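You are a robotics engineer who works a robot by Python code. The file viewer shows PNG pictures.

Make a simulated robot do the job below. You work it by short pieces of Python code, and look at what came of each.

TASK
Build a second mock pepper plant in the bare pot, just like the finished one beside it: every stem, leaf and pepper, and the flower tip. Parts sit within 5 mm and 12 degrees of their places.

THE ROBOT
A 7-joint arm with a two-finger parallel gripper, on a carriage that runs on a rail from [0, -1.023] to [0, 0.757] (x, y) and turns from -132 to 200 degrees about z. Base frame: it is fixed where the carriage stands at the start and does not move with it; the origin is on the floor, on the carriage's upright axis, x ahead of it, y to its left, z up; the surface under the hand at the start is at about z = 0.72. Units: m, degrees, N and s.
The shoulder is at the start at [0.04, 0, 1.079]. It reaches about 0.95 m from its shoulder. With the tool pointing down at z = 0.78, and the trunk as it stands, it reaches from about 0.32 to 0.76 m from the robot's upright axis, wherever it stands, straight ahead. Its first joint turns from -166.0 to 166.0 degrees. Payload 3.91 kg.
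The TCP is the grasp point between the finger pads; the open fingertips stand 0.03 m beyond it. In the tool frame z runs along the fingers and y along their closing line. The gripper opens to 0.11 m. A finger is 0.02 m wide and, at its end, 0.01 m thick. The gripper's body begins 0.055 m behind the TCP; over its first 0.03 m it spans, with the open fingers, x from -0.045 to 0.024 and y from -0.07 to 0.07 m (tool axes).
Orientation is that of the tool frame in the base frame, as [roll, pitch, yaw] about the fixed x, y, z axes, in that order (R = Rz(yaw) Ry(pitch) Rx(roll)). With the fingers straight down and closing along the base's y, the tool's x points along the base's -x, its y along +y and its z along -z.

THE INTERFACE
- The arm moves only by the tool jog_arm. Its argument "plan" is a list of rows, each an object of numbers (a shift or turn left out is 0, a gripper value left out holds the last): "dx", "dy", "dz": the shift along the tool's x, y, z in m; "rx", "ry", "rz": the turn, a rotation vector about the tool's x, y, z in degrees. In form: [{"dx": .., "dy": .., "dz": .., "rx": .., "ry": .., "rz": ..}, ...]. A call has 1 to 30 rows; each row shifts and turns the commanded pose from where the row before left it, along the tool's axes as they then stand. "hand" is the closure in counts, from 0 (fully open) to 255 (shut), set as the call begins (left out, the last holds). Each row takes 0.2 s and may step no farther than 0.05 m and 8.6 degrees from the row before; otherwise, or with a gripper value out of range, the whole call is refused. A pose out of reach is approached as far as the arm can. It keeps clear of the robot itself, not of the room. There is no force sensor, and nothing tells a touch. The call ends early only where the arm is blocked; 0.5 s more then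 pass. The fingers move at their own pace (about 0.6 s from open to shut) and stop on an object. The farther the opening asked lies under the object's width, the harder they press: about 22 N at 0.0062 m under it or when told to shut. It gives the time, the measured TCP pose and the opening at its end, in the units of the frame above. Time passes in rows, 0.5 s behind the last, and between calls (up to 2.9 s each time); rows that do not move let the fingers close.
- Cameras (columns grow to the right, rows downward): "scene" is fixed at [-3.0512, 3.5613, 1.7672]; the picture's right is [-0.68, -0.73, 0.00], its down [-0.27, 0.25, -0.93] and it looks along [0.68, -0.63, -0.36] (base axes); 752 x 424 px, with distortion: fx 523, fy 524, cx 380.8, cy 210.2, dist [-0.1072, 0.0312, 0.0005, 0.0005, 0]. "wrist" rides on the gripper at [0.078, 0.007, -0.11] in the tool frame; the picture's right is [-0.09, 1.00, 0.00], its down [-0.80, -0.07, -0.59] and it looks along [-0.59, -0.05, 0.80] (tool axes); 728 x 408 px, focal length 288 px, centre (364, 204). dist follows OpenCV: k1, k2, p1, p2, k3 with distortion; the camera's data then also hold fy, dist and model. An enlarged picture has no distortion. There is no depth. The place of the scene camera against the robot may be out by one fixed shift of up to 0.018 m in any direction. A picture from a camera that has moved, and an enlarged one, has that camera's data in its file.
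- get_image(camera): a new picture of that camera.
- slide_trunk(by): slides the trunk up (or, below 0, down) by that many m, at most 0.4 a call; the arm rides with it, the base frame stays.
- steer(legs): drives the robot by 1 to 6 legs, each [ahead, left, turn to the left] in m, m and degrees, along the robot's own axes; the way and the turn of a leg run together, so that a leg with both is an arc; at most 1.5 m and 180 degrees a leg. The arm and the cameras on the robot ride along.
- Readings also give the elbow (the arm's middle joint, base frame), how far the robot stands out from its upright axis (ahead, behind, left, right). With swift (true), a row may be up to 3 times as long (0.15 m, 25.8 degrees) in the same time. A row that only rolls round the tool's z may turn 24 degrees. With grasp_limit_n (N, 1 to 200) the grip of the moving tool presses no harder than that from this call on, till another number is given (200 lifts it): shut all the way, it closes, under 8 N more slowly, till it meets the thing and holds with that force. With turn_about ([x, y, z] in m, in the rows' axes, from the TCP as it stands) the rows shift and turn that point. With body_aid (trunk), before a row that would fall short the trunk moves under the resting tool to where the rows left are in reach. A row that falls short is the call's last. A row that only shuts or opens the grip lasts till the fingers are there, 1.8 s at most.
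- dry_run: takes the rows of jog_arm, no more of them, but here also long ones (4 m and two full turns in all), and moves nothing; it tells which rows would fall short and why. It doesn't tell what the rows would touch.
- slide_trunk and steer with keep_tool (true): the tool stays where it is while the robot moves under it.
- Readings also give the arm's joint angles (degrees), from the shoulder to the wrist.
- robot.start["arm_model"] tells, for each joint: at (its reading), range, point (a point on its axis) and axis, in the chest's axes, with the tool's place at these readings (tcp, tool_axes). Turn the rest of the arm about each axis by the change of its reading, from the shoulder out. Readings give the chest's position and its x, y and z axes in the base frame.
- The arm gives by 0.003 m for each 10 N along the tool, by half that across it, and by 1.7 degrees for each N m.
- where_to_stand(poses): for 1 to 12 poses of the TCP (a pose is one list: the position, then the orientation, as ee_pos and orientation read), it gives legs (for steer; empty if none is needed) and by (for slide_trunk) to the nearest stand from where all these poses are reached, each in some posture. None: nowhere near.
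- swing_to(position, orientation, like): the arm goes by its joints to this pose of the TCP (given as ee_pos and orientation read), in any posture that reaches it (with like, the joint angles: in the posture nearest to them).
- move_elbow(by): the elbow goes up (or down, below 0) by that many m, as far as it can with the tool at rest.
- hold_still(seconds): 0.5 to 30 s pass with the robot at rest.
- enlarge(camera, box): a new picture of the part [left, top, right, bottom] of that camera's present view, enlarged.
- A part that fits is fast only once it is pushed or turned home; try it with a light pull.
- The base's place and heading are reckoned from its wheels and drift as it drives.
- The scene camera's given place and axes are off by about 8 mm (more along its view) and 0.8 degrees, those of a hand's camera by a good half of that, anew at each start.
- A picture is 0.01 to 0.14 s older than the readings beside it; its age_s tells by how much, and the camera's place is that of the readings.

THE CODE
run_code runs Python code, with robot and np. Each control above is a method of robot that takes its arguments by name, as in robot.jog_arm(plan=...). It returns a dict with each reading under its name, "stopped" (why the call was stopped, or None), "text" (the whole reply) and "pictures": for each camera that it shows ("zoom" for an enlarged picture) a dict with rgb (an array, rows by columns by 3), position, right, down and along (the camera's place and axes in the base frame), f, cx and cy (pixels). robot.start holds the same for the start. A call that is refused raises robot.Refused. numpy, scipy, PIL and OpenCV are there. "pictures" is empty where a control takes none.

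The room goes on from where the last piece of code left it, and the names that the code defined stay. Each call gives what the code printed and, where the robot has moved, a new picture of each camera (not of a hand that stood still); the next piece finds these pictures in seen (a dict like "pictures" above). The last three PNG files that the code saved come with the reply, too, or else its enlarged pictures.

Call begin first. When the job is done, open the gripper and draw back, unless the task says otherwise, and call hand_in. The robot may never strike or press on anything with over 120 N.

Request:
begin()

```text
The code runs in /workdir/runs/start0.
clock: 0.0
ee_pos: [0.4324, -0.1648, 1.0865]
orientation: [180.0, 0.0, 180.0]
gripper_width: 0.1099
joint angles: [23.6, 9.5, 1.0, 112.3, -0.2, 58.2, -22.5]
elbow: [0.1335, -0.0391, 1.4433]
trunk travel left (down, up): [-0.524, 0.066]
robot x, y, heading: [-0.0001, -0.001, -0.1]
stands out: [0.487, 0.209, 0.967, 1.233]
chest position: [0.001, 0.0008, 1.0789]
chest axes: [[1.0, 0.0, 0.0], [0.0, 1.0, 0.0], [0.0, 0.0, 1.0]]
at 0 s; pictures: scene, wrist
```

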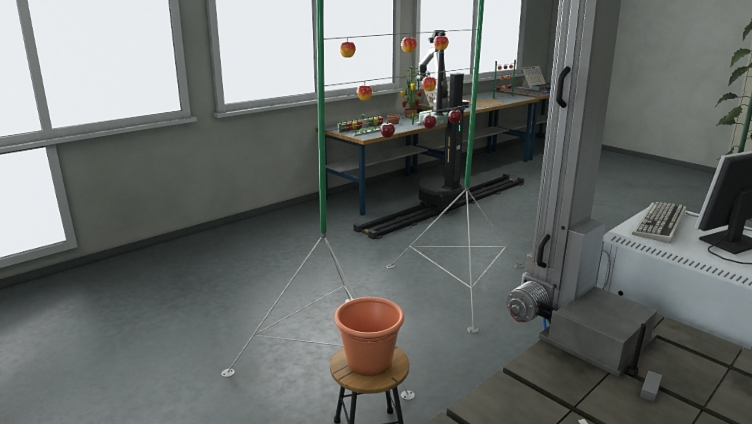

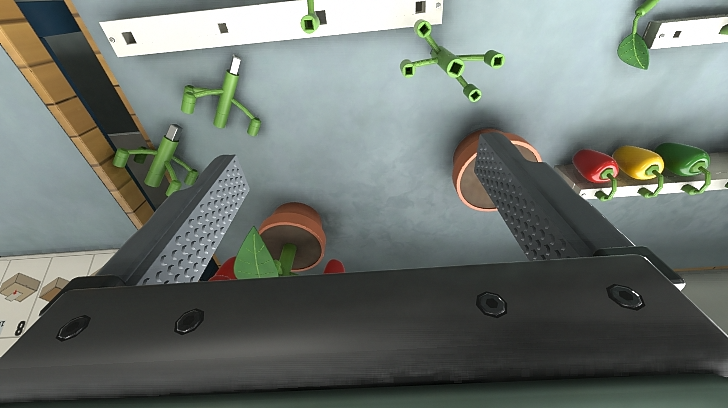

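```python
import json
from PIL import Image
print({k:(v if k not in('pictures',) else None) for k,v in robot.start.items()})
for k,v in robot.start['pictures'].items():
    print(k,{a:b for a,b in v.items() if a!='rgb'})
r=robot.enlarge(camera='scene',box=[320,20,480,160])
r=robot.enlarge(camera='scene',box=[330,90,420,145])
```

```text
{'stopped': None, 'text': 'clock: 0.0\nee_pos: [0.4324, -0.1648, 1.0865]\norientation: [180.0, 0.0, 180.0]\ngripper_width: 0.1099\njoint angles: [23.6, 9.5, 1.0, 112.3, -0.2, 58.2, -22.5]\nelbow: [0.1335, -0.0391, 1.4433]\ntrunk travel left (down, up): [-0.524, 0.066]\nrobot x, y, heading: [-0.0001, -0.001, -0.1]\nstands out: [0.487, 0.209, 0.967, 1.233]\nchest position: [0.001, 0.0008, 1.0789]\nchest axes: [[1.0, 0.0, 0.0], [0.0, 1.0, 0.0], [0.0, 0.0, 1.0]]', 'clock': 0.0, 'ee_pos': [0.4324, -0.1648, 1.0865], 'orientation': [180.0, 0.0, 180.0], 'gripper_width': 0.1099, 'joint angles': [23.6, 9.5, 1.0, 112.3, -0.2, 58.2, -22.5], 'elbow': [0.1335, -0.0391, 1.4433], 'trunk travel left (down, up)': [-0.524, 0.066], 'robot x, y, heading': [-0.0001, -0.001, -0.1], 'stands out': [0.487, 0.209, 0.967, 1.233], 'chest position': [0.001, 0.0008, 1.0789], 'chest axes': [[1.0, 0.0, 0.0], [0.0, 1.0, 0.0], [0.0, 0.0, 1.0]], 'pictures': None, 'arm_model': {'at': [23.62, 9.45, 1.04, 112.32, -0.2, 58.23, -22.49], 'range': [[-164.0, 164.0], [-84.0, 118.0], [-147.0, 147.0], [2.0, 147.0], [-164.0, 164.0], [-115.0, 115.0], [-172.0, 172.0]], 'point': [[0.04, 0.0, -0.16], [0.04, 0.0, 0.0], [0.0572, -0.0075, 0.1125], [0.1316, -0.0393, 0.3686], [0.2404, -0.0845, 0.3401], [0.4327, -0.1641, 0.2112], [0.4327, -0.1641, 0.1412]], 'axis': [[0.0, 0.0, -1.0], [0.4007, 0.9162, 0.0], [0.1505, -0.0658, 0.9864], [0.3842, 0.9232, 0.003], [0.7854, -0.3252, -0.5266], [0.3825,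 0.9239, 0.0], [-0.0001, 0.0, -1.0]], 'slides': [False, False, False, False, False, False, False], 'tcp': [0.4327, -0.1641, 0.0062], 'tool_axes': [[-1.0, 0.0, 0.0001], [0.0, 1.0, 0.0], [-0.0001, 0.0, -1.0]]}}
scene {'position': array([-3.0512,  3.5613,  1.7672]), 'right': array([-0.6787, -0.7344,  0.    ]), 'down': array([-0.2673,  0.247 , -0.9314]), 'along': array([ 0.6841, -0.6321, -0.3639]), 'f': 523.0, 'cx': 380.8, 'cy': 210.2, 'fy': 524.0, 'dist': array([-0.1072,  0.0312,  0.0005,  0.0005,  0.    ]), 'model': 'radial', 'age_s': 0.031}
wrist {'position': array([ 0.3545, -0.1575,  1.195 ]), 'right': array([0.0868, 0.9962, 0.0011]), 'down': array([ 0.8009, -0.0704,  0.5945]), 'along': array([ 0.5924, -0.0507, -0.8041]), 'f': 288.2, 'cx': 364.0, 'cy': 204.0, 'age_s': 0.048}
at 0 s; pictures: 002_zoom.png, 003_zoom.png
```

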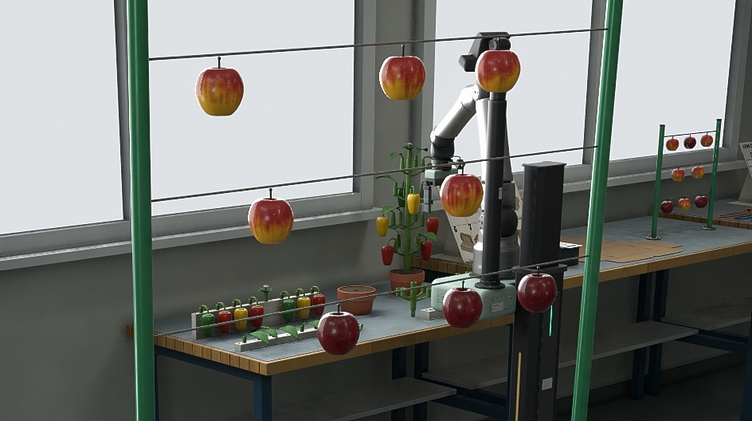

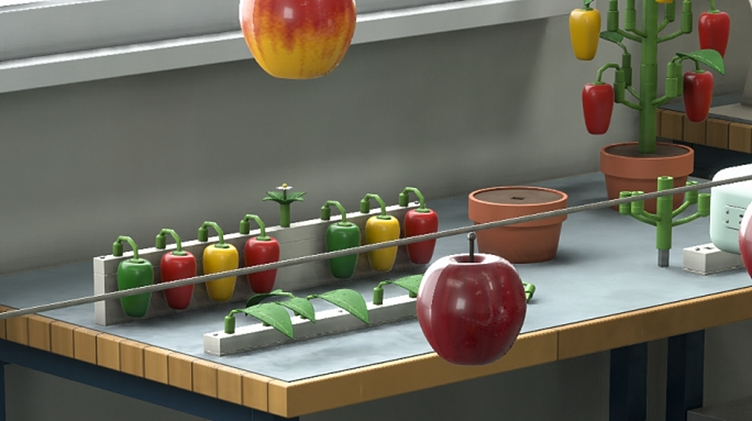

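```python
r=robot.enlarge(camera='scene',box=[370,62,460,118])
r=robot.enlarge(camera='scene',box=[390,66,430,96])
r=robot.enlarge(camera='wrist',box=[90,0,390,170])
```

```text
at 0 s; pictures: 004_zoom.png, 005_zoom.png, 006_zoom.png
```

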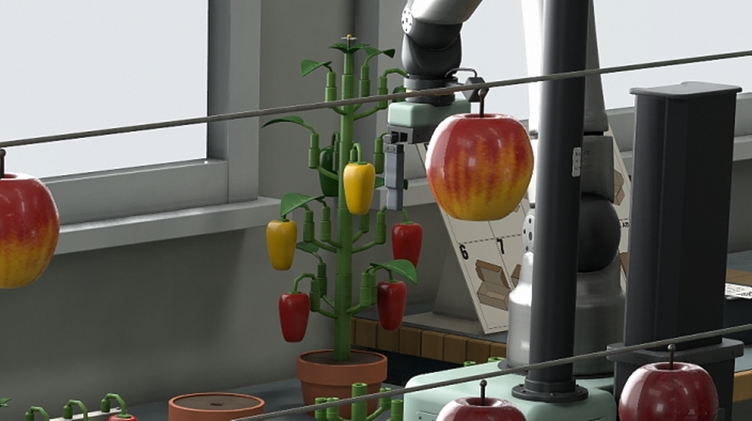

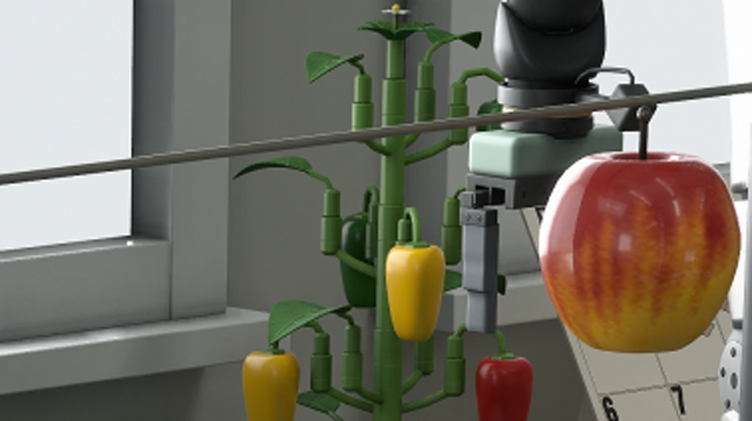

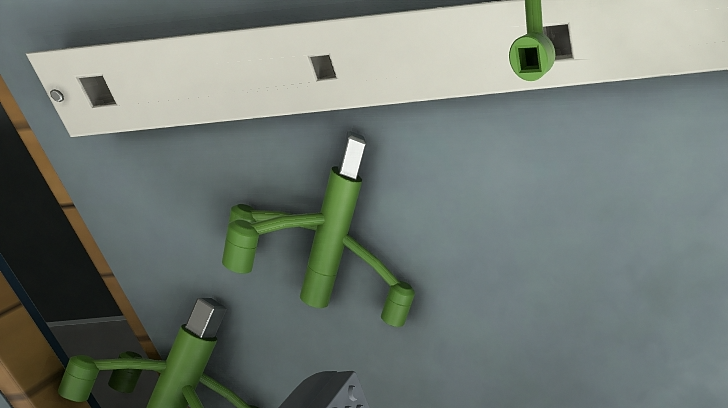

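```python
import numpy as np, cv2, pickle, os
from scipy.spatial.transform import Rotation as Rot
np.set_printoptions(precision=4,suppress=True,linewidth=150)
def ray(p,u,v):
    x=(u-p['cx'])/p['f']; y=(v-p['cy'])/p.get('fy',p['f'])
    if 'dist' in p and p['dist'] is not None:
        K=np.array([[p['f'],0,p['cx']],[0,p.get('fy',p['f']),p['cy']],[0,0,1.]])
        x,y=cv2.undistortPoints(np.array([[[u,v]]],float),K,np.array(p['dist']))[0,0]
    d=np.array(p['along'])+x*np.array(p['right'])+y*np.array(p['down'])
    return np.array(p['position']),d/np.linalg.norm(d)
def onz(p,u,v,z):
    o,d=ray(p,u,v); return o+d*(z-o[2])/d[2]
def proj(p,X):
    X=np.asarray(X,float)-p['position']
    z=X@p['along']
    return np.stack([p['cx']+p['f']*(X@p['right'])/z,p['cy']+p.get('fy',p['f'])*(X@p['down'])/z],-1)
def tri(obs):
    A=np.zeros((3,3));b=np.zeros(3);rs=[]
    for p,u,v in obs:
        o,d=ray(p,u,v);M=np.eye(3)-np.outer(d,d);A+=M;b+=M@o;rs.append((o,M))
    X=np.linalg.solve(A,b)
    return X,[round(float(np.linalg.norm(M@(X-o)))*1000,1) for o,M in rs]
w0=robot.start['pictures']['wrist'];s0=robot.start['pictures']['scene']
for n,(u,v,z) in dict(modelpot=(293,240,.79),barepot=(497,170,.79),stemA=(228,92,.73),stemB=(160,160,.73),stemC=(445,58,.72),rackL=(105,40,.74),rackR=(440,10,.74),pep=(590,165,.78),pep2=(700,160,.78),leaf=(635,50,.76)).items():
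    print(n,onz(w0,u,v,z))
z=r['pictures']; print(z.keys())
print(tri([(w0,293,240),(s0,370+343*90/752,62+358*56/421)]))
print(tri([(w0,497,170),(s0,370+216*90/752,62+403*56/421)]))
r=robot.enlarge(camera='scene',box=[370,62,460,118]); zz=r['pictures']['zoom']; print({a:b for a,b in zz.items() if a!='rgb'})
print(os.listdir('.'))
```

```text
modelpot [ 0.7267 -0.3266  0.79  ]
barepot [0.6039 0.0359 0.79  ]
stemA [ 0.4623 -0.3791  0.73  ]
stemB [ 0.5667 -0.5443  0.73  ]
stemC [ 0.4452 -0.0436  0.72  ]
rackL [ 0.3778 -0.518   0.74  ]
rackR [ 0.3833 -0.0595  0.74  ]
pep [0.6138 0.19   0.78  ]
pep2 [0.6198 0.3633 0.78  ]
leaf [0.45  0.201 0.76 ]
dict_keys(['zoom'])
(array([ 0.7246, -0.3382,  0.7759]), [13.9, 13.9])
(array([0.5855, 0.022 , 0.7875]), [19.7, 19.7])
{'position': array([-3.0512,  3.5613,  1.7672]), 'right': array([-0.6787, -0.7344,  0.    ]), 'down': array([-0.2673,  0.247 , -0.9314]), 'along': array([ 0.6841, -0.6321, -0.3639]), 'f': 3843.5, 'cx': 121.7, 'cy': 1099.5, 'age_s': 0.031}
['now.json', '.link', '.new', '.mark', '.shown', 'printed.txt', 'pics']
at 0 s; pictures: 007_zoom.png
```

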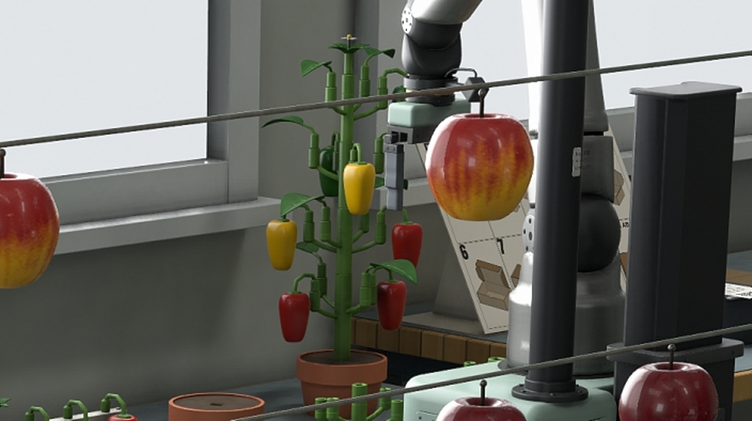

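```python
PICS={}
ST={'last':robot.start}
def Rof(o): return Rot.from_euler('xyz',o,degrees=True).as_matrix()
def eul(R): return Rot.from_matrix(R).as_euler('xyz',degrees=True)
def cur():
    l=ST['last']; return np.array(l['ee_pos']),Rof(l['orientation'])
def upd(r):
    if 'ee_pos' in r: ST['last']=r
    return r
def Rz(a): return Rot.from_euler('z',a,degrees=True).as_matrix()
def Ry(a): return Rot.from_euler('y',a,degrees=True).as_matrix()
def Rx(a): return Rot.from_euler('x',a,degrees=True).as_matrix()
RD=Rof([180,0,180])
def mkrows(p0,R0,p1,R1,step=0.04,astep=7.5):
    rv=Rot.from_matrix(R0.T@R1).as_rotvec(degrees=True)
    n=int(max(1,np.ceil(np.linalg.norm(p1-p0)/step),np.ceil(np.linalg.norm(rv)/astep)))
    rows=[];R=R0.copy();dR=Rot.from_rotvec(rv/n,degrees=True).as_matrix()
    for i in range(n):
        d=R.T@(p1-p0)/n
        rows.append(dict(dx=float(d[0]),dy=float(d[1]),dz=float(d[2]),rx=float(rv[0]/n),ry=float(rv[1]/n),rz=float(rv[2]/n)))
        R=R@dR
    return rows
def status():
    l=ST['last']; print('t',l['clock'],'pos',l['ee_pos'],'ori',l['orientation'],'w',l['gripper_width'],'q',l['joint angles'],'base',l['robot x, y, heading'],'stopped',l['stopped'])
def go(p=None,R=None,step=0.04,astep=7.5,quiet=False,**kw):
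    p0,R0=cur()
    p=p0 if p is None else np.array(p,float); R=R0 if R is None else R
    rows=mkrows(p0,R0,p,R,step,astep)
    for i in range(0,len(rows),30):
        r=upd(robot.jog_arm(plan=rows[i:i+30],**kw))
        if r['stopped']: print('STOPPED',r['stopped']); break
    p1,R1=cur()
    e=p1-p; ea=np.linalg.norm(Rot.from_matrix(R.T@R1).as_rotvec(degrees=True))
    if not quiet or np.linalg.norm(e)>0.003: print('go err mm',(e*1000).round(1),'deg',round(ea,2),'w',r['gripper_width'],'q',r['joint angles'])
    return r
def dry(p,R):
    p0,R0=cur()
    rows=mkrows(p0,R0,np.array(p,float),R,0.05,8.5)
    if len(rows)>30: rows=mkrows(p0,R0,np.array(p,float),R,0.1,20)
    return robot.dry_run(plan=rows)['text']
def snap(name,box=None,cam='wrist'):
    if box is None: p=robot.get_image(camera=cam)['pictures'][cam]
    else: p=robot.enlarge(camera=cam,box=[int(b) for b in box])['pictures']['zoom']
    p=dict(p); p['tool']=cur(); PICS[name]=p
    return p
def save(im,name):
    if isinstance(im,dict): im=im['rgb']
    Image.fromarray(np.ascontiguousarray(im).astype(np.uint8)).save(name+'.png')
print(dry([0.40,-0.05,1.2],Ry(10)@RD))
r=go([0.40,-0.05,1.2],Ry(10)@RD)
print(r['text'])
print(r['pictures'].keys())
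```

```text
every row is in reach
go err mm [ 0.5  0.6 -1.3] deg 0.33 w 0.1099 q [14.3, 0.6, 7.5, 104.6, -1.6, 84.7, -6.4]
clock: 1.5
ee_pos: [0.4005, -0.0494, 1.1987]
orientation: [-179.7, -10.0, 179.8]
gripper_width: 0.1099
joint angles: [14.3, 0.6, 7.5, 104.6, -1.6, 84.7, -6.4]
elbow: [0.0809, -0.0039, 1.4592]
joints allow a turn about the tool's z of: [170.0, -160.0]
trunk travel left (down, up): [-0.524, 0.066]
robot x, y, heading: [-0.0001, -0.001, -0.1]
stands out: [0.485, 0.209, 0.967, 1.233]
chest position: [0.0011, 0.0006, 1.0789]
chest axes: [[1.0, 0.0, -0.0001], [0.0, 1.0, 0.0002], [0.0001, -0.0002, 1.0]]
dict_keys([])
at 2 s; pictures: scene, wrist
```

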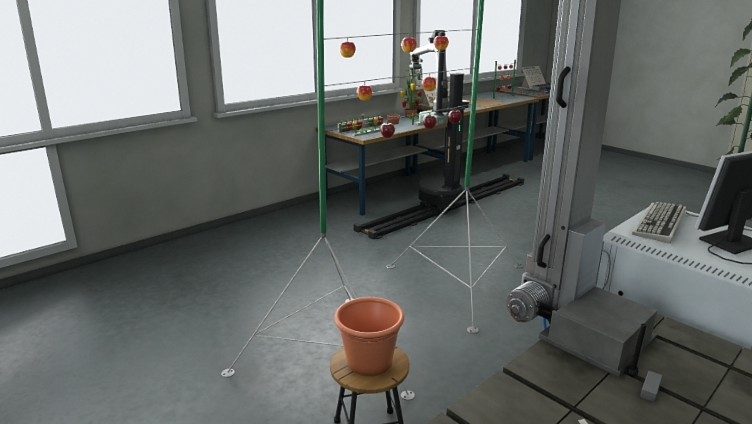

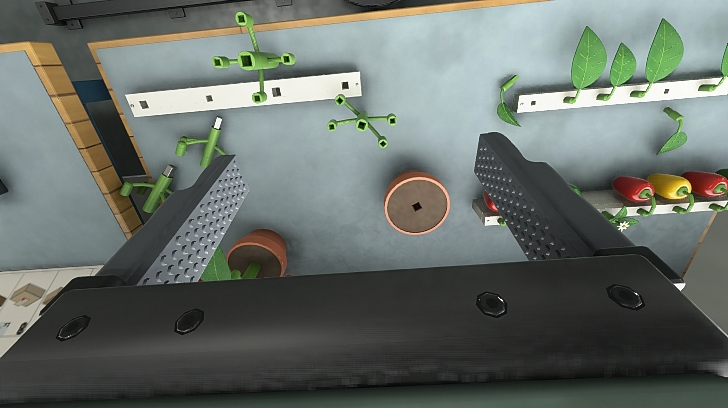

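```python
a=snap('s1');
snap('s1a',[180,0,460,157]);snap('s1b',[470,0,728,165]);snap('s1c',[90,100,290,225])
```

```text
at 2 s; pictures: 012_zoom.png, 013_zoom.png, 014_zoom.png
```

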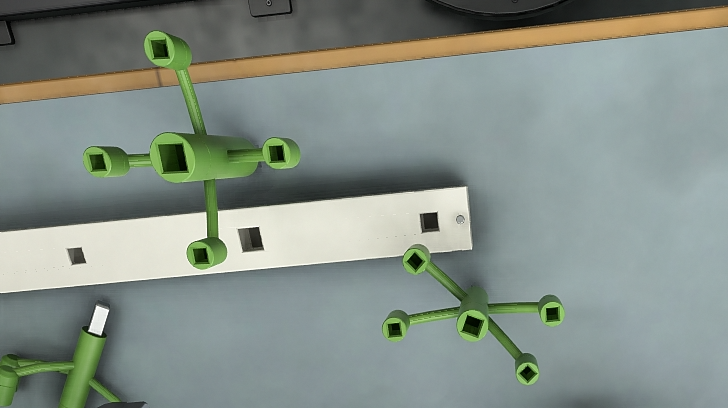

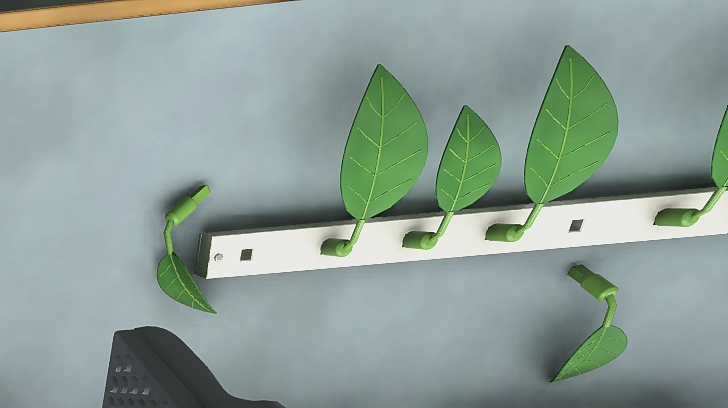

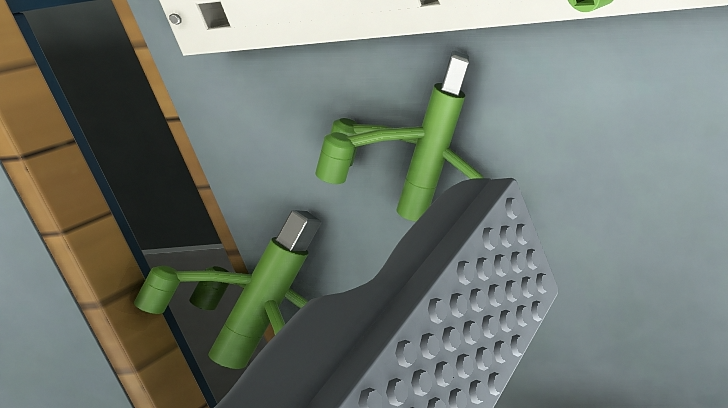

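```python
import time
p=PICS['s1'];pt,Rt=p['tool']
CAMP=Rt.T@(p['position']-pt); CAMR=Rt.T@np.stack([p['right'],p['down'],p['along']],1)
print(CAMP,CAMR)
for k in['s1a','s1b','s1c']: print({a:PICS[k][a] for a in('f','cx','cy')},PICS[k]['rgb'].shape)
def mosaic(name,box,s=3):
    # stitched enlargement of a box of the wrist view at scale s
    l,t,r_,b=box; W=(r_-l)*s;H=(b-t)*s
    out=np.zeros((int(H),int(W),3),np.uint8)
    tw=int(728/s);th=int(408/s)
    f=288.2*s; cx=(364-l)*s; cy=(204-t)*s
    xs=np.linspace(l,r_-tw,int(np.ceil((r_-l-4)/(tw-4)))) if r_-l>tw else [min(l,728-tw)]
    ys=np.linspace(t,b-th,int(np.ceil((b-t-4)/(th-4)))) if b-t>th else [min(t,408-th)]
    for y in ys:
        for x in xs:
            x=int(round(x));y=int(round(y))
            z=robot.enlarge(camera='wrist',box=[x,y,x+tw,y+th])['pictures']['zoom']
            k=f/z['f']
            M=np.array([[k,0,cx-k*z['cx']+(k-1)*.5],[0,k,cy-k*z['cy']+(k-1)*.5]])
            w=cv2.warpAffine(z['rgb'],M,(int(W),int(H)),flags=cv2.INTER_LINEAR,borderMode=cv2.BORDER_REPLICATE)
            m=cv2.warpAffine(np.ones(z['rgb'].shape[:2],np.uint8),M,(int(W),int(H)),flags=cv2.INTER_NEAREST)>0
            out[m]=w[m]
    q=dict(z);q.update(rgb=out,f=f,cx=cx,cy=cy,tool=cur());PICS[name]=q
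    return q
R1=Rz(-25)@Ry(-45)@RD
print(dry([0.42,-0.17,1.17],R1))
r=go([0.42,-0.17,1.17],R1)
```

```text
[ 0.0767  0.0078 -0.1092] [[-0.0866 -0.8004 -0.5933]
 [ 0.9962 -0.0688 -0.0525]
 [ 0.0013 -0.5955  0.8033]]
{'f': 749.0, 'cx': 478.3, 'cy': 530.1} (408, 728, 3)
{'f': 712.7, 'cx': -172.1, 'cy': 504.4} (408, 728, 3)
{'f': 940.8, 'cx': 931.9, 'cy': 339.5} (408, 728, 3)
every row is in reach
go err mm [-0.7 -0.6  0.8] deg 0.21 w 0.1099 q [24.1, -15.0, 0.4, 133.9, -2.6, 16.1, 3.6]
at 4 s; pictures: scene, wrist
```

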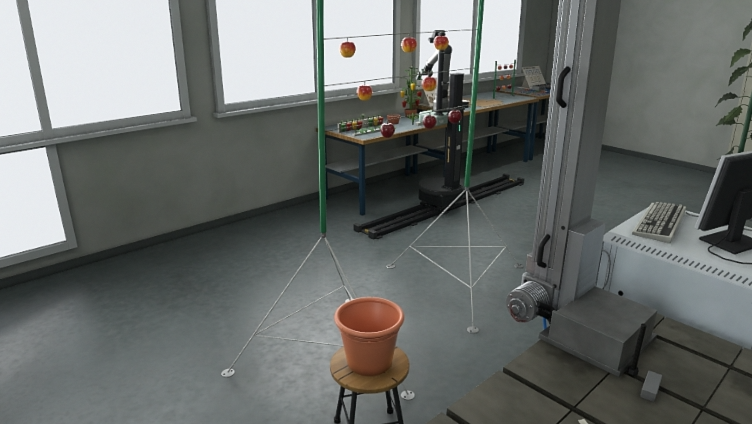

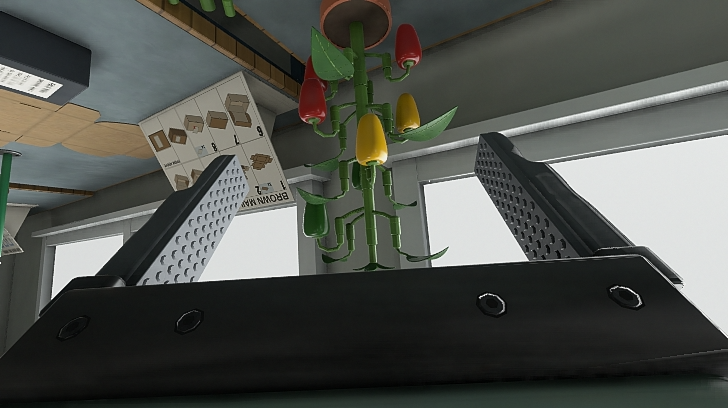

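```python
def flip(name):
    q=PICS[name];H,W=q['rgb'].shape[:2]
    q=dict(q);q['rgb']=q['rgb'][::-1,::-1].copy();q['right']=-q['right'];q['down']=-q['down'];q['cx']=W-q['cx'];q['cy']=H-q['cy'];PICS[name]=q;return q
def bright(im,g=0.7):
    if isinstance(im,dict): im=im['rgb']
    return (255*(im/255.)**g).astype(np.uint8)
t=time.time()
mosaic('m1',[250,0,490,280],4);save(bright(flip('m1')),'m1');print(time.time()-t)
```

```text
8.238455295562744
at 4 s; pictures: m1.png
```

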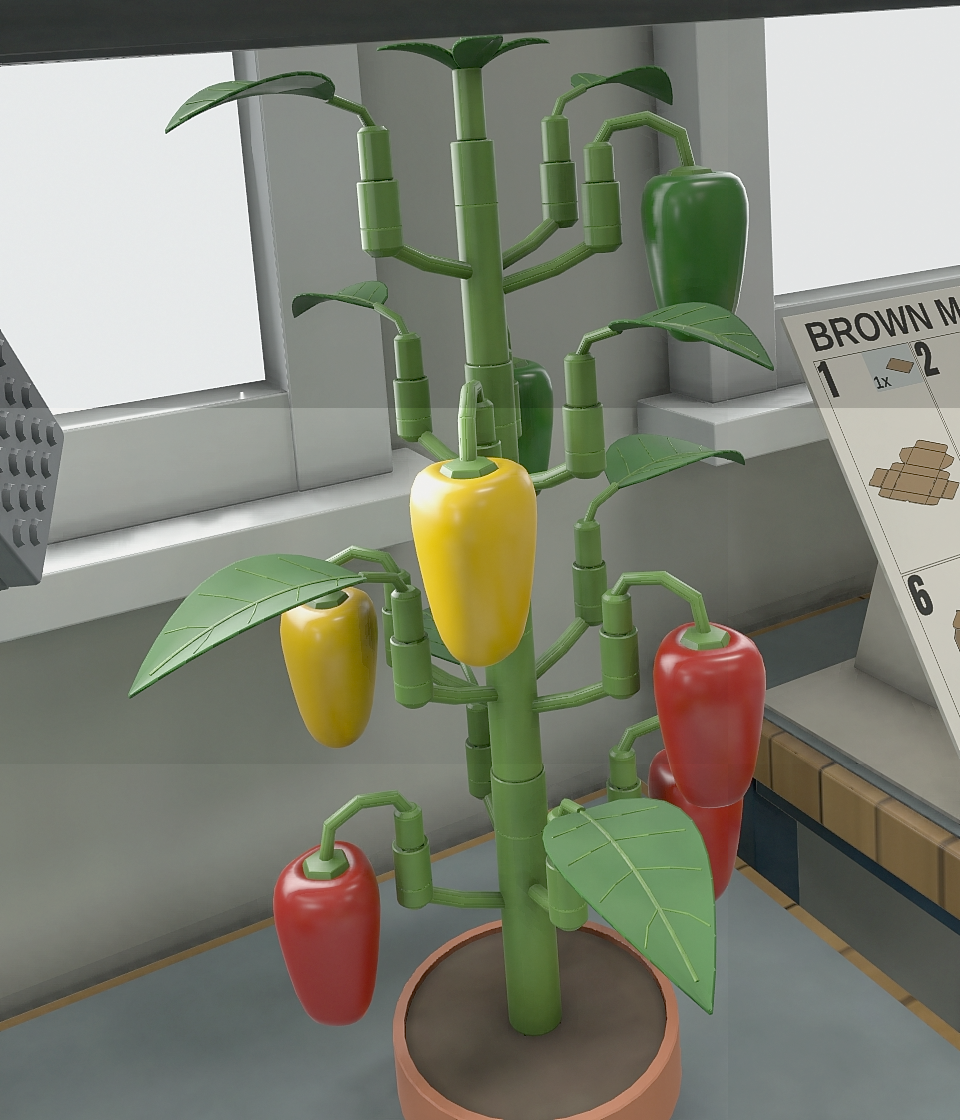

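```python
R1=Rz(-50)@Ry(-45)@RD
r=go([0.49,-0.04,1.19],R1)
mosaic('m2',[250,0,490,280],4);save(bright(flip('m2')),'m2')
R1=Rz(-80)@Ry(-45)@RD
print(dry([0.66,0.04,1.19],R1))
r=go([0.66,0.04,1.19],R1)
mosaic('m3',[250,0,490,280],4);save(bright(flip('m3')),'m3')
```

```text
go err mm [1.7 1.2 0.7] deg 0.21 w 0.1099 q [53.4, -4.0, 62.3, 118.0, -47.6, 49.0, 87.2]
every row is in reach
go err mm [-1.7  0.5  0. ] deg 0.31 w 0.1099 q [6.7, 44.4, 47.9, 62.6, -72.8, 103.5, 111.7]
at 6 s; pictures: scene, wrist, m2.png, m3.png
```

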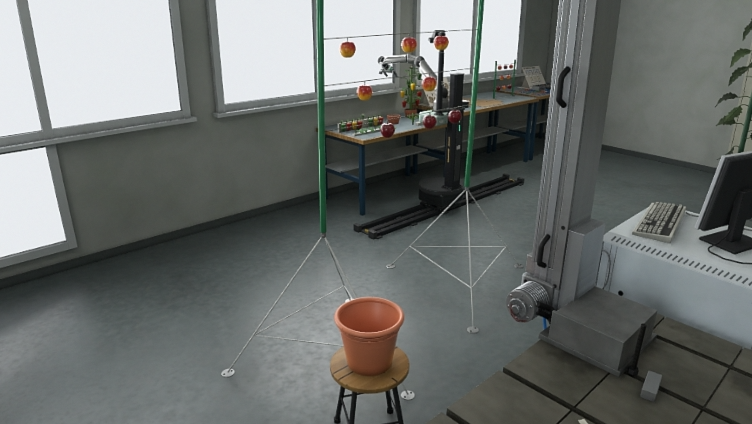

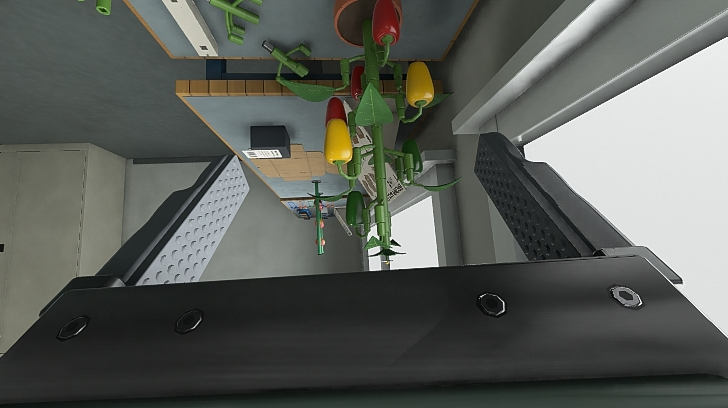

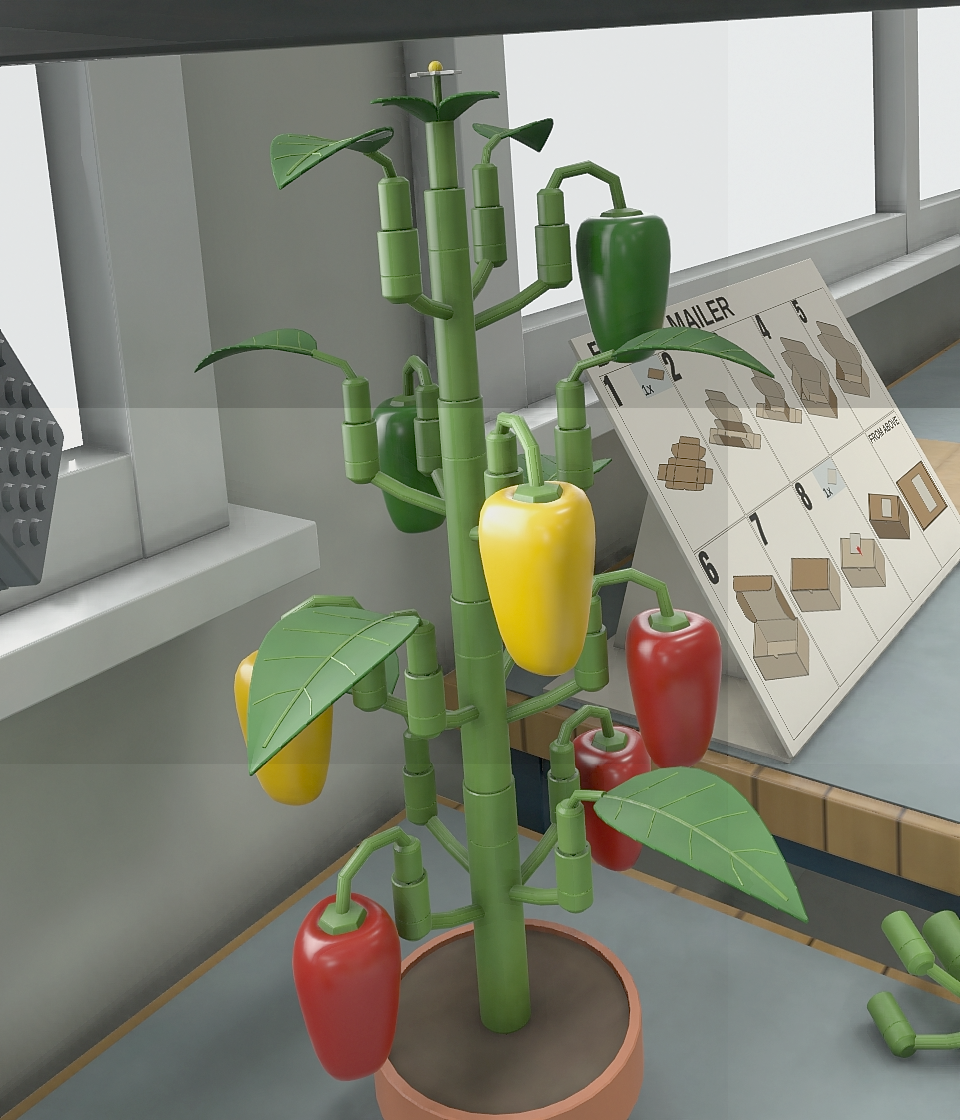

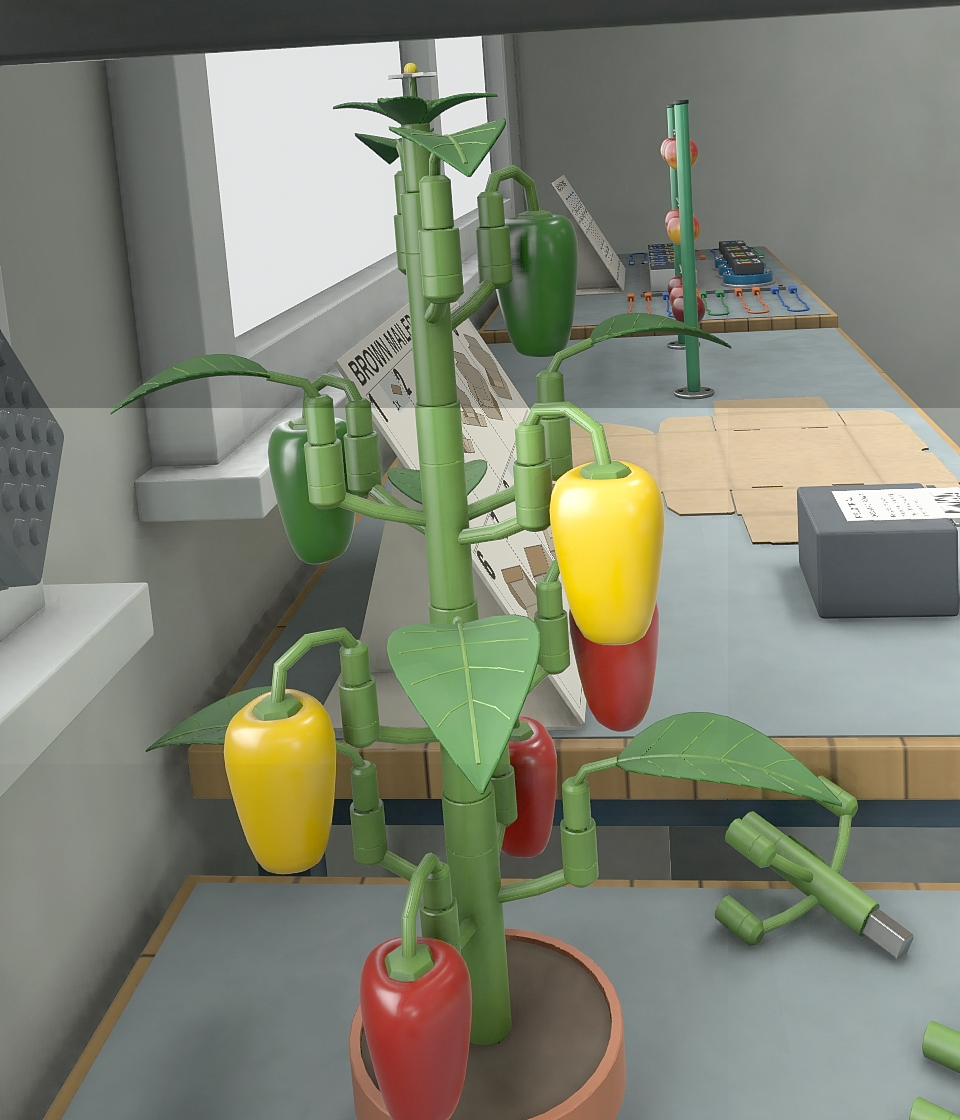

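```python
m1,m2,m3=PICS['m1'],PICS['m2'],PICS['m3']
obs={
'axis4':[(m1,471,141),(m2,444,188)],
'axis3':[(m1,487,365),(m2,460,399),(m3,437,404)],
'axis2':[(m2,472,598),(m3,453,607)],
'axis1':[(m1,518,775),(m2,489,783),(m3,469,797)],
'axis0':[(m1,535,1022),(m2,505,1020),(m3,487,1033)],
'flower':[(m2,435,67),(m3,411,68)],
'4a':[(m1,372,126),(m2,394,178),(m3,434,177)],
'4b':[(m1,554,116),(m2,485,164)],
'4c':[(m1,598,143),(m2,550,190),(m3,491,193)],
'3L1':[(m1,408,334),(m2,356,379),(m3,318,397)],
'3L2':[(m1,579,355),(m2,570,381),(m3,549,373)],
'3Y':[(m2,501,431),(m3,529,424)],
'3G':[(m2,427,386),(m3,357,402)],
'2L1':[(m1,405,588),(m2,421,622)],
'2R':[(m1,617,594),(m3,549,582)],
'1R1':[(m1,409,811),(m2,407,840),(m3,436,868)],
'1L1':[(m2,570,803),(m3,576,781)],
'1R2':[(m1,622,752),(m2,561,741)],
'1L2':[(m1,476,706),(m2,416,735),(m3,364,764)],
}
P={}
for k,o in obs.items():
    P[k],e=tri(o); 
    c=P['axis4'] ; d=P[k]-c
    print(k,P[k],e,'r',round(np.hypot(d[0],d[1])*1000,1),'az',round(np.degrees(np.arctan2(d[1],d[0])),1))
R1=Rz(-30)@Ry(-20)@Rz(180)@RD
print(dry([0.6,-0.26,1.37],R1))
```

```text
axis4 [ 0.7346 -0.3259  1.1883] [0.1, 0.1] r 0.0 az 0.0
axis3 [ 0.7356 -0.327   1.0922] [0.6, 0.7, 1.0] r 1.5 az -43.8
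axis2 [ 0.7354 -0.3257  0.9965] [1.3, 1.3] r 0.8 az 14.4
axis1 [ 0.735  -0.3275  0.9017] [0.6, 1.8, 2.4] r 1.7 az -75.1
axis0 [ 0.7349 -0.3271  0.7758] [1.0, 0.9, 1.8] r 1.2 az -75.7
flower [ 0.7364 -0.3279  1.2405] [0.3, 0.3] r 2.7 az -47.4
4a [ 0.7206 -0.2771  1.1958] [1.2, 0.7, 1.2] r 50.8 az 105.9
4b [ 0.7488 -0.3754  1.1964] [0.3, 0.3] r 51.5 az -73.9
4c [ 0.7107 -0.3732  1.183 ] [1.0, 0.1, 1.1] r 52.9 az -116.8
3L1 [ 0.7861 -0.3128  1.1009] [1.1, 0.6, 1.1] r 53.2 az 14.3
3L2 [ 0.6856 -0.3427  1.1011] [0.7, 0.7, 1.1] r 51.7 az -161.0
3Y [ 0.6921 -0.2999  1.0884] [0.9, 0.9] r 49.8 az 148.5
3G [ 0.7804 -0.3572  1.0873] [0.9, 0.9] r 55.5 az -34.3
2L1 [ 0.7222 -0.2751  1.0093] [0.1, 0.1] r 52.3 az 103.7
2R [ 0.6934 -0.3591  0.9938] [1.0, 1.0] r 52.9 az -141.1
1R1 [ 0.7424 -0.2764  0.8992] [0.1, 1.5, 1.5] r 50.2 az 81.0
1L1 [ 0.6829 -0.3203  0.9128] [1.1, 1.1] r 51.9 az 173.8
1R2 [ 0.7274 -0.3794  0.9009] [0.9, 0.9] r 53.9 az -97.6
1L2 [ 0.7856 -0.3333  0.912 ] [0.5, 0.9, 0.6] r 51.6 az -8.2
every row is in reach
at 6 s; pictures: scene, wrist
```

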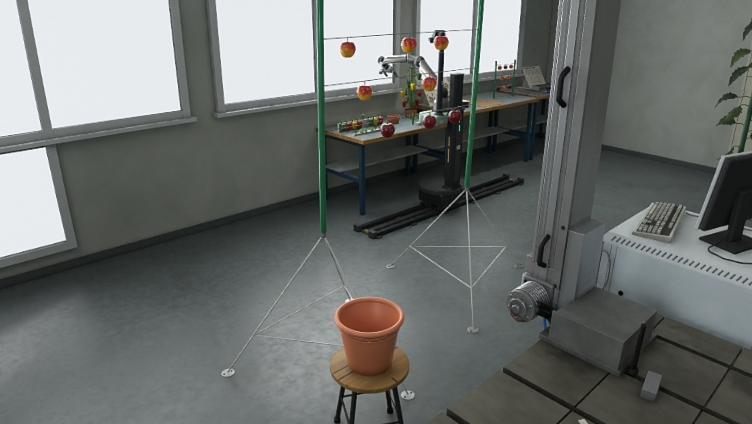

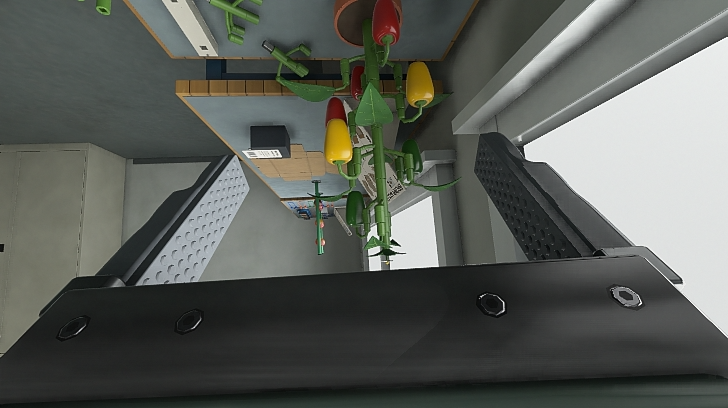

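```python
AM=robot.start['arm_model']
Q0=np.array(AM['at']);AX=np.array(AM['axis']);AX/=np.linalg.norm(AX,axis=1)[:,None];PT=np.array(AM['point']);QR=np.array(AM['range'])
T0=np.array(AM['tcp']);TA=np.array(AM['tool_axes']).T
def fk(q,chest=None,CR=None,pts=False):
    l=ST['last']
    if chest is None: chest=np.array(l['chest position']);CR=np.array(l['chest axes']).T
    R=CR.copy();t=chest.copy();J=[];A=[]
    for i in range(7):
        J.append(R@PT[i]+t);A.append(R@AX[i])
        Ri=Rot.from_rotvec(AX[i]*np.radians(q[i]-Q0[i])).as_matrix()
        t=t+R@(PT[i]-Ri@PT[i]);R=R@Ri
    if pts: return R@T0+t,R@TA,np.array(J),np.array(A)
    return R@T0+t,R@TA
p,R=fk(ST['last']['joint angles']);print(p,eul(R),cur()[0],eul(cur()[1]))
def campose(cp,look,xdir,px=(364,120)):
    # tool pose so that camera at cp sees 'look' direction at pixel px, tool x roughly along xdir
    a=CAMR@np.array([(px[0]-364)/288.2,(px[1]-204)/288.2,1]);a/=np.linalg.norm(a)
    look=np.array(look,float);look/=np.linalg.norm(look)
    R=Rot.align_vectors([look,np.array(xdir,float)],[a,[1,0,0]],weights=[np.inf,1])[0].as_matrix()
    return np.array(cp)-R@CAMP,R
for xd in([1,-.4,0],[1,0.3,0],[1,1,0],[0.4,1,0]):
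    p,R=campose([0.72,-0.32,1.46],[0.02,-0.01,-1],xd);print(xd,p,eul(R),dry(p,R))
```

```text
[0.6594 0.0418 1.1886] [179.8033  45.0666  99.6754] [0.6583 0.0405 1.19  ] [179.8  45.1  99.6]
[1, -0.4, 0] [ 0.6924 -0.3047  1.3301] [177.9808 -21.4946 -21.7595] would fall short: row 11, 12, 13, 14, 15, 16 (row 11: the arm is stretched; short by 0.015 m and 5.0 degrees; no clear posture reaches the last pose from here; it does with the tool turned by [-11.0, -28.0, 1.0] degrees about the base axes; with body_aid the robot looks for a place from which the rows are in reach)
[1, 0.3, 0] [ 0.6886 -0.3271  1.3303] [177.1537 -21.1483  17.0389] would fall short: row 8, 9, 10, 11, 12 (row 8: the arm is stretched; short by 0.011 m and 3.0 degrees; no clear posture reaches the last pose from here; with body_aid the robot looks for a place from which the rows are in reach)
[1, 1, 0] [ 0.6954 -0.3425  1.3305] [176.7967 -20.6183  45.4573] would fall short: row 6, 7, 8, 9, 10 (row 6: the arm is stretched; short by 0.013 m and 3.0 degrees; no clear posture reaches the last pose from here; with body_aid the robot looks for a place from which the rows are in reach)
[0.4, 1, 0] [ 0.706  -0.3515  1.3308] [176.7357 -20.1065  68.666 ] would fall short: row 5, 6, 7, 8, 9 (row 5: the arm is stretched; short by 0.013 m and 2.0 degrees; no clear posture reaches the last pose from here; with body_aid the robot looks for a place from which the rows are in reach)
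at 6 s; pictures: scene, wrist
```

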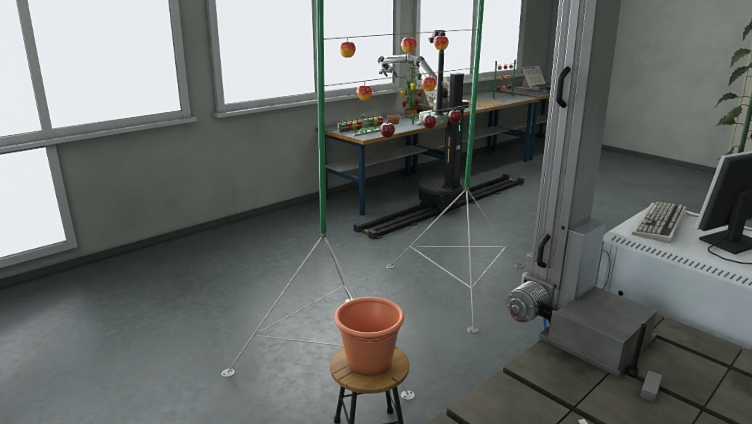

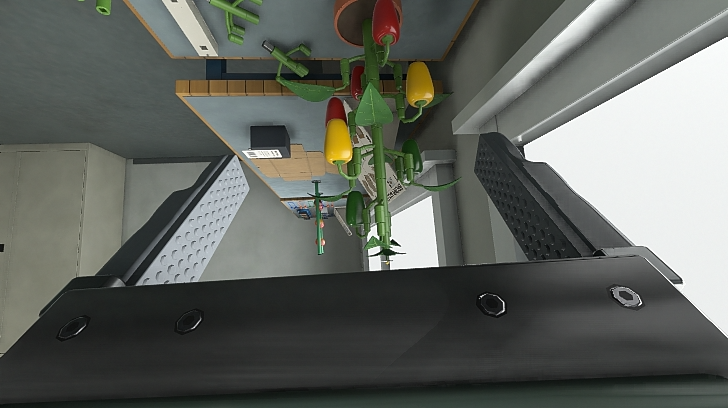

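```python
C=np.array([0.7355,-0.327,1.05])
for cp,xd in(([0.68,-0.29,1.44],[1,0.0,0]),([0.68,-0.29,1.44],[1,-0.3,0]),([0.66,-0.28,1.44],[1,0,0])):
    p,R=campose(cp,C-cp,xd,(364,170));print(xd,p,eul(R),dry(p,R))
```

```text
[1, 0.0, 0] [ 0.6863 -0.3003  1.3069] [170.2457 -37.5619   4.1841] every row is in reach
[1, -0.3, 0] [ 0.6875 -0.2968  1.3067] [173.4102 -38.9168 -14.3866] every row is in reach
[1, 0, 0] [ 0.6729 -0.2937  1.3076] [168.0729 -40.2245   5.8503] every row is in reach
at 6 s; pictures: scene, wrist
```

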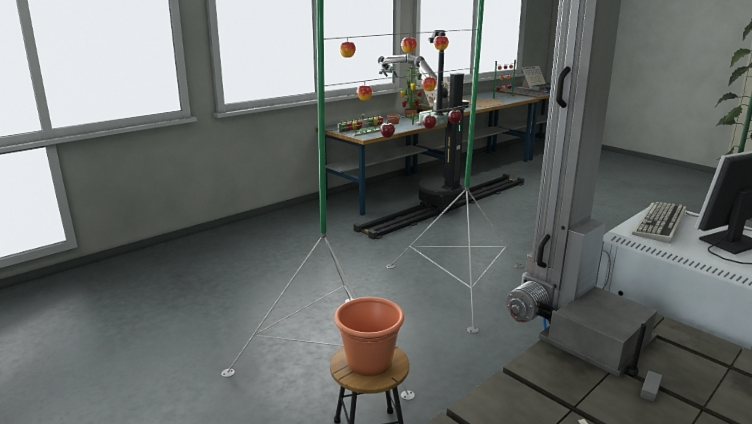

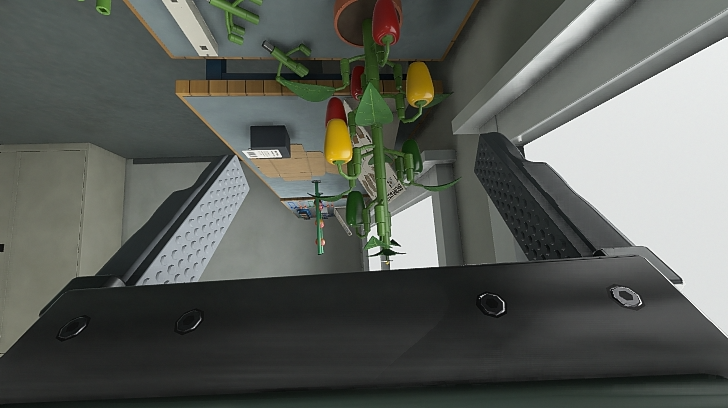

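```python
cp=np.array([0.68,-0.29,1.45]);p,R=campose(cp,C-cp,[1,0,0],(364,170))
r=go([0.62,-0.05,1.32],R)
r=go(p,R)
mosaic('m4',[230,40,500,280],4);save(bright(PICS['m4']),'m4')
```

```text
go err mm [ 1.5 -1.3 -1.2] deg 0.65 w 0.1099 q [-17.1, 9.6, -24.2, 82.2, 0.8, 50.7, 173.1]
go err mm [-1.7  0.1  1.6] deg 0.25 w 0.1099 q [17.5, 34.4, -22.7, 46.6, 28.1, 65.4, 143.0]
at 12 s; pictures: scene, wrist, m4.png
```

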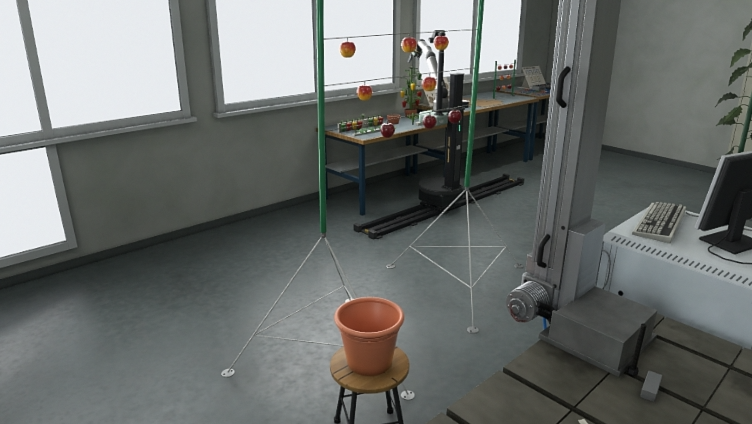

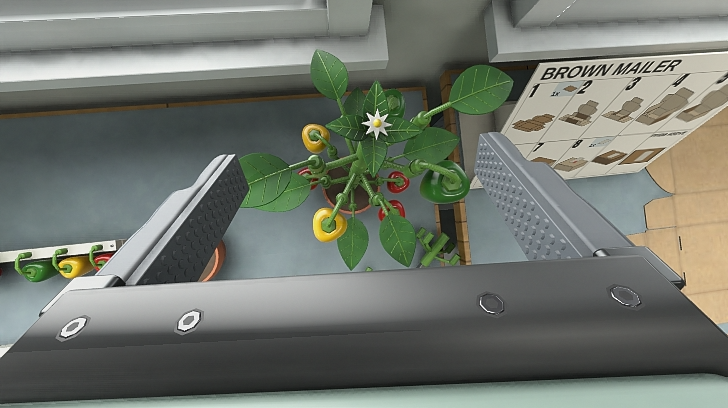

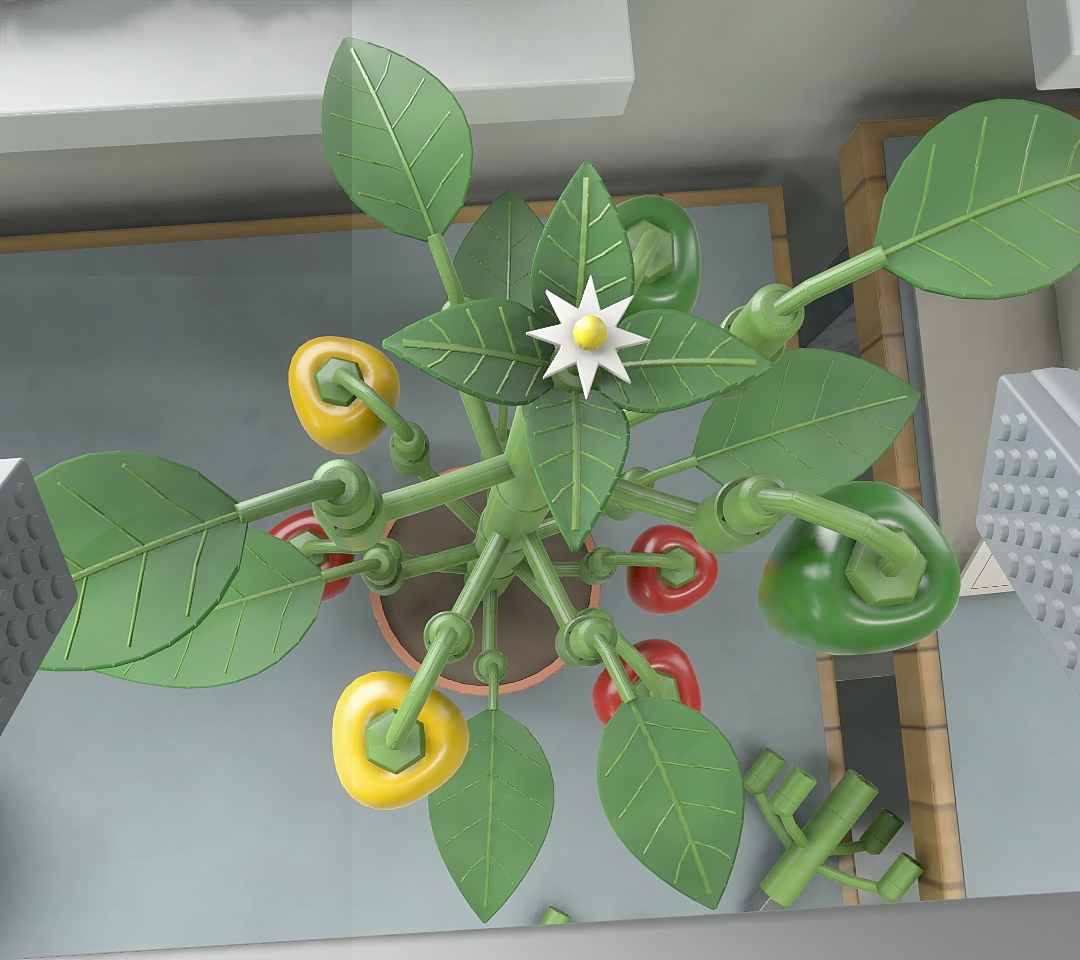

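```python
m4=PICS['m4']
obs={
't4a':[(m1,166,132),(m2,281,188),(m3,468,176)],
't4b':[(m1,671,103),(m2,541,151)],
't3L1':[(m1,294,316),(m2,195,370),(m3,112,412),(m4,347,38)],
't3L2':[(m1,773,369),(m2,772,377),(m3,729,347),(m4,714,908)],
't2L1':[(m1,130,697),(m2,250,775),(m3,482,793)],
't2L2':[(m1,744,462),(m4,919,393)],
't1L1':[(m1,712,1014),(m2,807,920),(m4,486,922)],
't1L2':[(m3,146,751),(m4,510,191)],
'b3Y':[(m1,478,665),(m2,545,675),(m3,615,643)],
'c3Y':[(m1,468,462),(m2,535,487),(m3,604,467),(m4,396,743)],
'b4G':[(m1,690,340),(m3,540,355)],
'c4G':[(m1,688,168),(m2,621,211),(m4,888,572)],
'b2Y':[(m1,335,747),(m2,298,804),(m3,287,873)],
'c2Y':[(m3,277,705),(m4,338,380)],
'b2R':[(m1,706,806),(m2,678,766),(m3,617,729)],
'c2R':[(m1,705,632),(m2,667,617)],
'b1R':[(m1,337,1024),(m2,350,1080)],
'c1R':[(m1,326,860),(m2,344,912),(m3,408,957)],
'b3G':[(m2,418,532),(m3,318,563)],
'c1R2':[(m2,608,736),(m4,678,563)],
'b1R2':[(m2,618,870),(m3,527,856)],
'fl':[(m2,435,67),(m3,411,68),(m4,589,333)],
'2Y':[(m3,353,645),(m4,408,436)],
}
c=np.array([0.7355,-0.327])
for k,o in obs.items():
    P[k],e=tri(o); d=P[k][:2]-c
    print(k,P[k],e,'r',round(np.hypot(d[0],d[1])*1000,1),'az',round(np.degrees(np.arctan2(d[1],d[0])),1))
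for u,v in((586,163),(384,344),(769,364),(577,549)):
    d=onz(m4,u,v,1.226)[:2]-P['fl'][:2];print(np.hypot(*d),np.degrees(np.arctan2(d[1],d[0])))
```

```text
t4a [ 0.6952 -0.1934  1.1981] [0.8, 0.7, 0.9] r 139.5 az 106.8
t4b [ 0.7724 -0.4576  1.1992] [0.6, 0.6] r 135.8 az -74.2
t3L1 [ 0.8708 -0.2835  1.1053] [2.5, 3.7, 3.3, 8.6] r 142.1 az 17.8
t3L2 [ 0.6024 -0.3653  1.1044] [3.0, 1.5, 0.3, 4.2] r 138.6 az -163.9
t2L1 [ 0.7001 -0.1606  1.0054] [0.7, 0.4, 1.0] r 170.1 az 102.0
t2L2 [ 0.7765 -0.4927  1.006 ] [5.0, 5.0] r 170.7 az -76.1
t1L1 [ 0.5671 -0.3006  0.9135] [3.5, 2.4, 5.7] r 170.4 az 171.1
t1L2 [ 0.9055 -0.3427  0.9152] [5.1, 5.1] r 170.7 az -5.3
b3Y [ 0.6598 -0.2759  1.0002] [0.2, 0.1, 0.3] r 91.3 az 146.0
c3Y [ 0.6607 -0.2746  1.0764] [3.4, 2.1, 1.1, 5.3] r 91.3 az 145.0
b4G [ 0.695  -0.4044  1.097 ] [0.7, 0.7] r 87.4 az -117.6
c4G [ 0.6943 -0.4041  1.1702] [2.4, 2.2, 4.4] r 87.4 az -118.1
b2Y [ 0.8043 -0.2663  0.903 ] [1.3, 2.2, 1.5] r 91.8 az 41.4
c2Y [ 0.804  -0.2583  0.9837] [4.6, 4.6] r 97.0 az 45.1
b2R [ 0.6639 -0.3806  0.9051] [1.4, 2.7, 1.5] r 89.5 az -143.2
c2R [ 0.6648 -0.3829  0.9813] [0.4, 0.4] r 90.1 az -141.7
b1R [ 0.7508 -0.2373  0.8061] [0.3, 0.3] r 91.0 az 80.3
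c1R [ 0.7481 -0.2391  0.8858] [0.8, 1.3, 1.5] r 88.8 az 81.8
b3G [ 0.8138 -0.3789  0.9983] [1.1, 1.1] r 94.0 az -33.6
c1R2 [ 0.7265 -0.4122  0.8883] [5.4, 5.4] r 85.6 az -96.0
b1R2 [ 0.7205 -0.4155  0.8094] [0.9, 0.9] r 89.8 az -99.6
fl [ 0.7372 -0.3229  1.2407] [3.8, 1.9, 5.5] r 4.4 az 67.2
2Y [ 0.7764 -0.284   0.9973] [4.1, 4.1] r 59.4 az 46.4
0.04350972933871628 -3.432966143105426
0.04202687675353287 75.9046496899845
0.03537851182313351 -89.41288784959085
0.033946257660408735 168.01129720571646
at 12 s; pictures: none, as the robot has not moved
```

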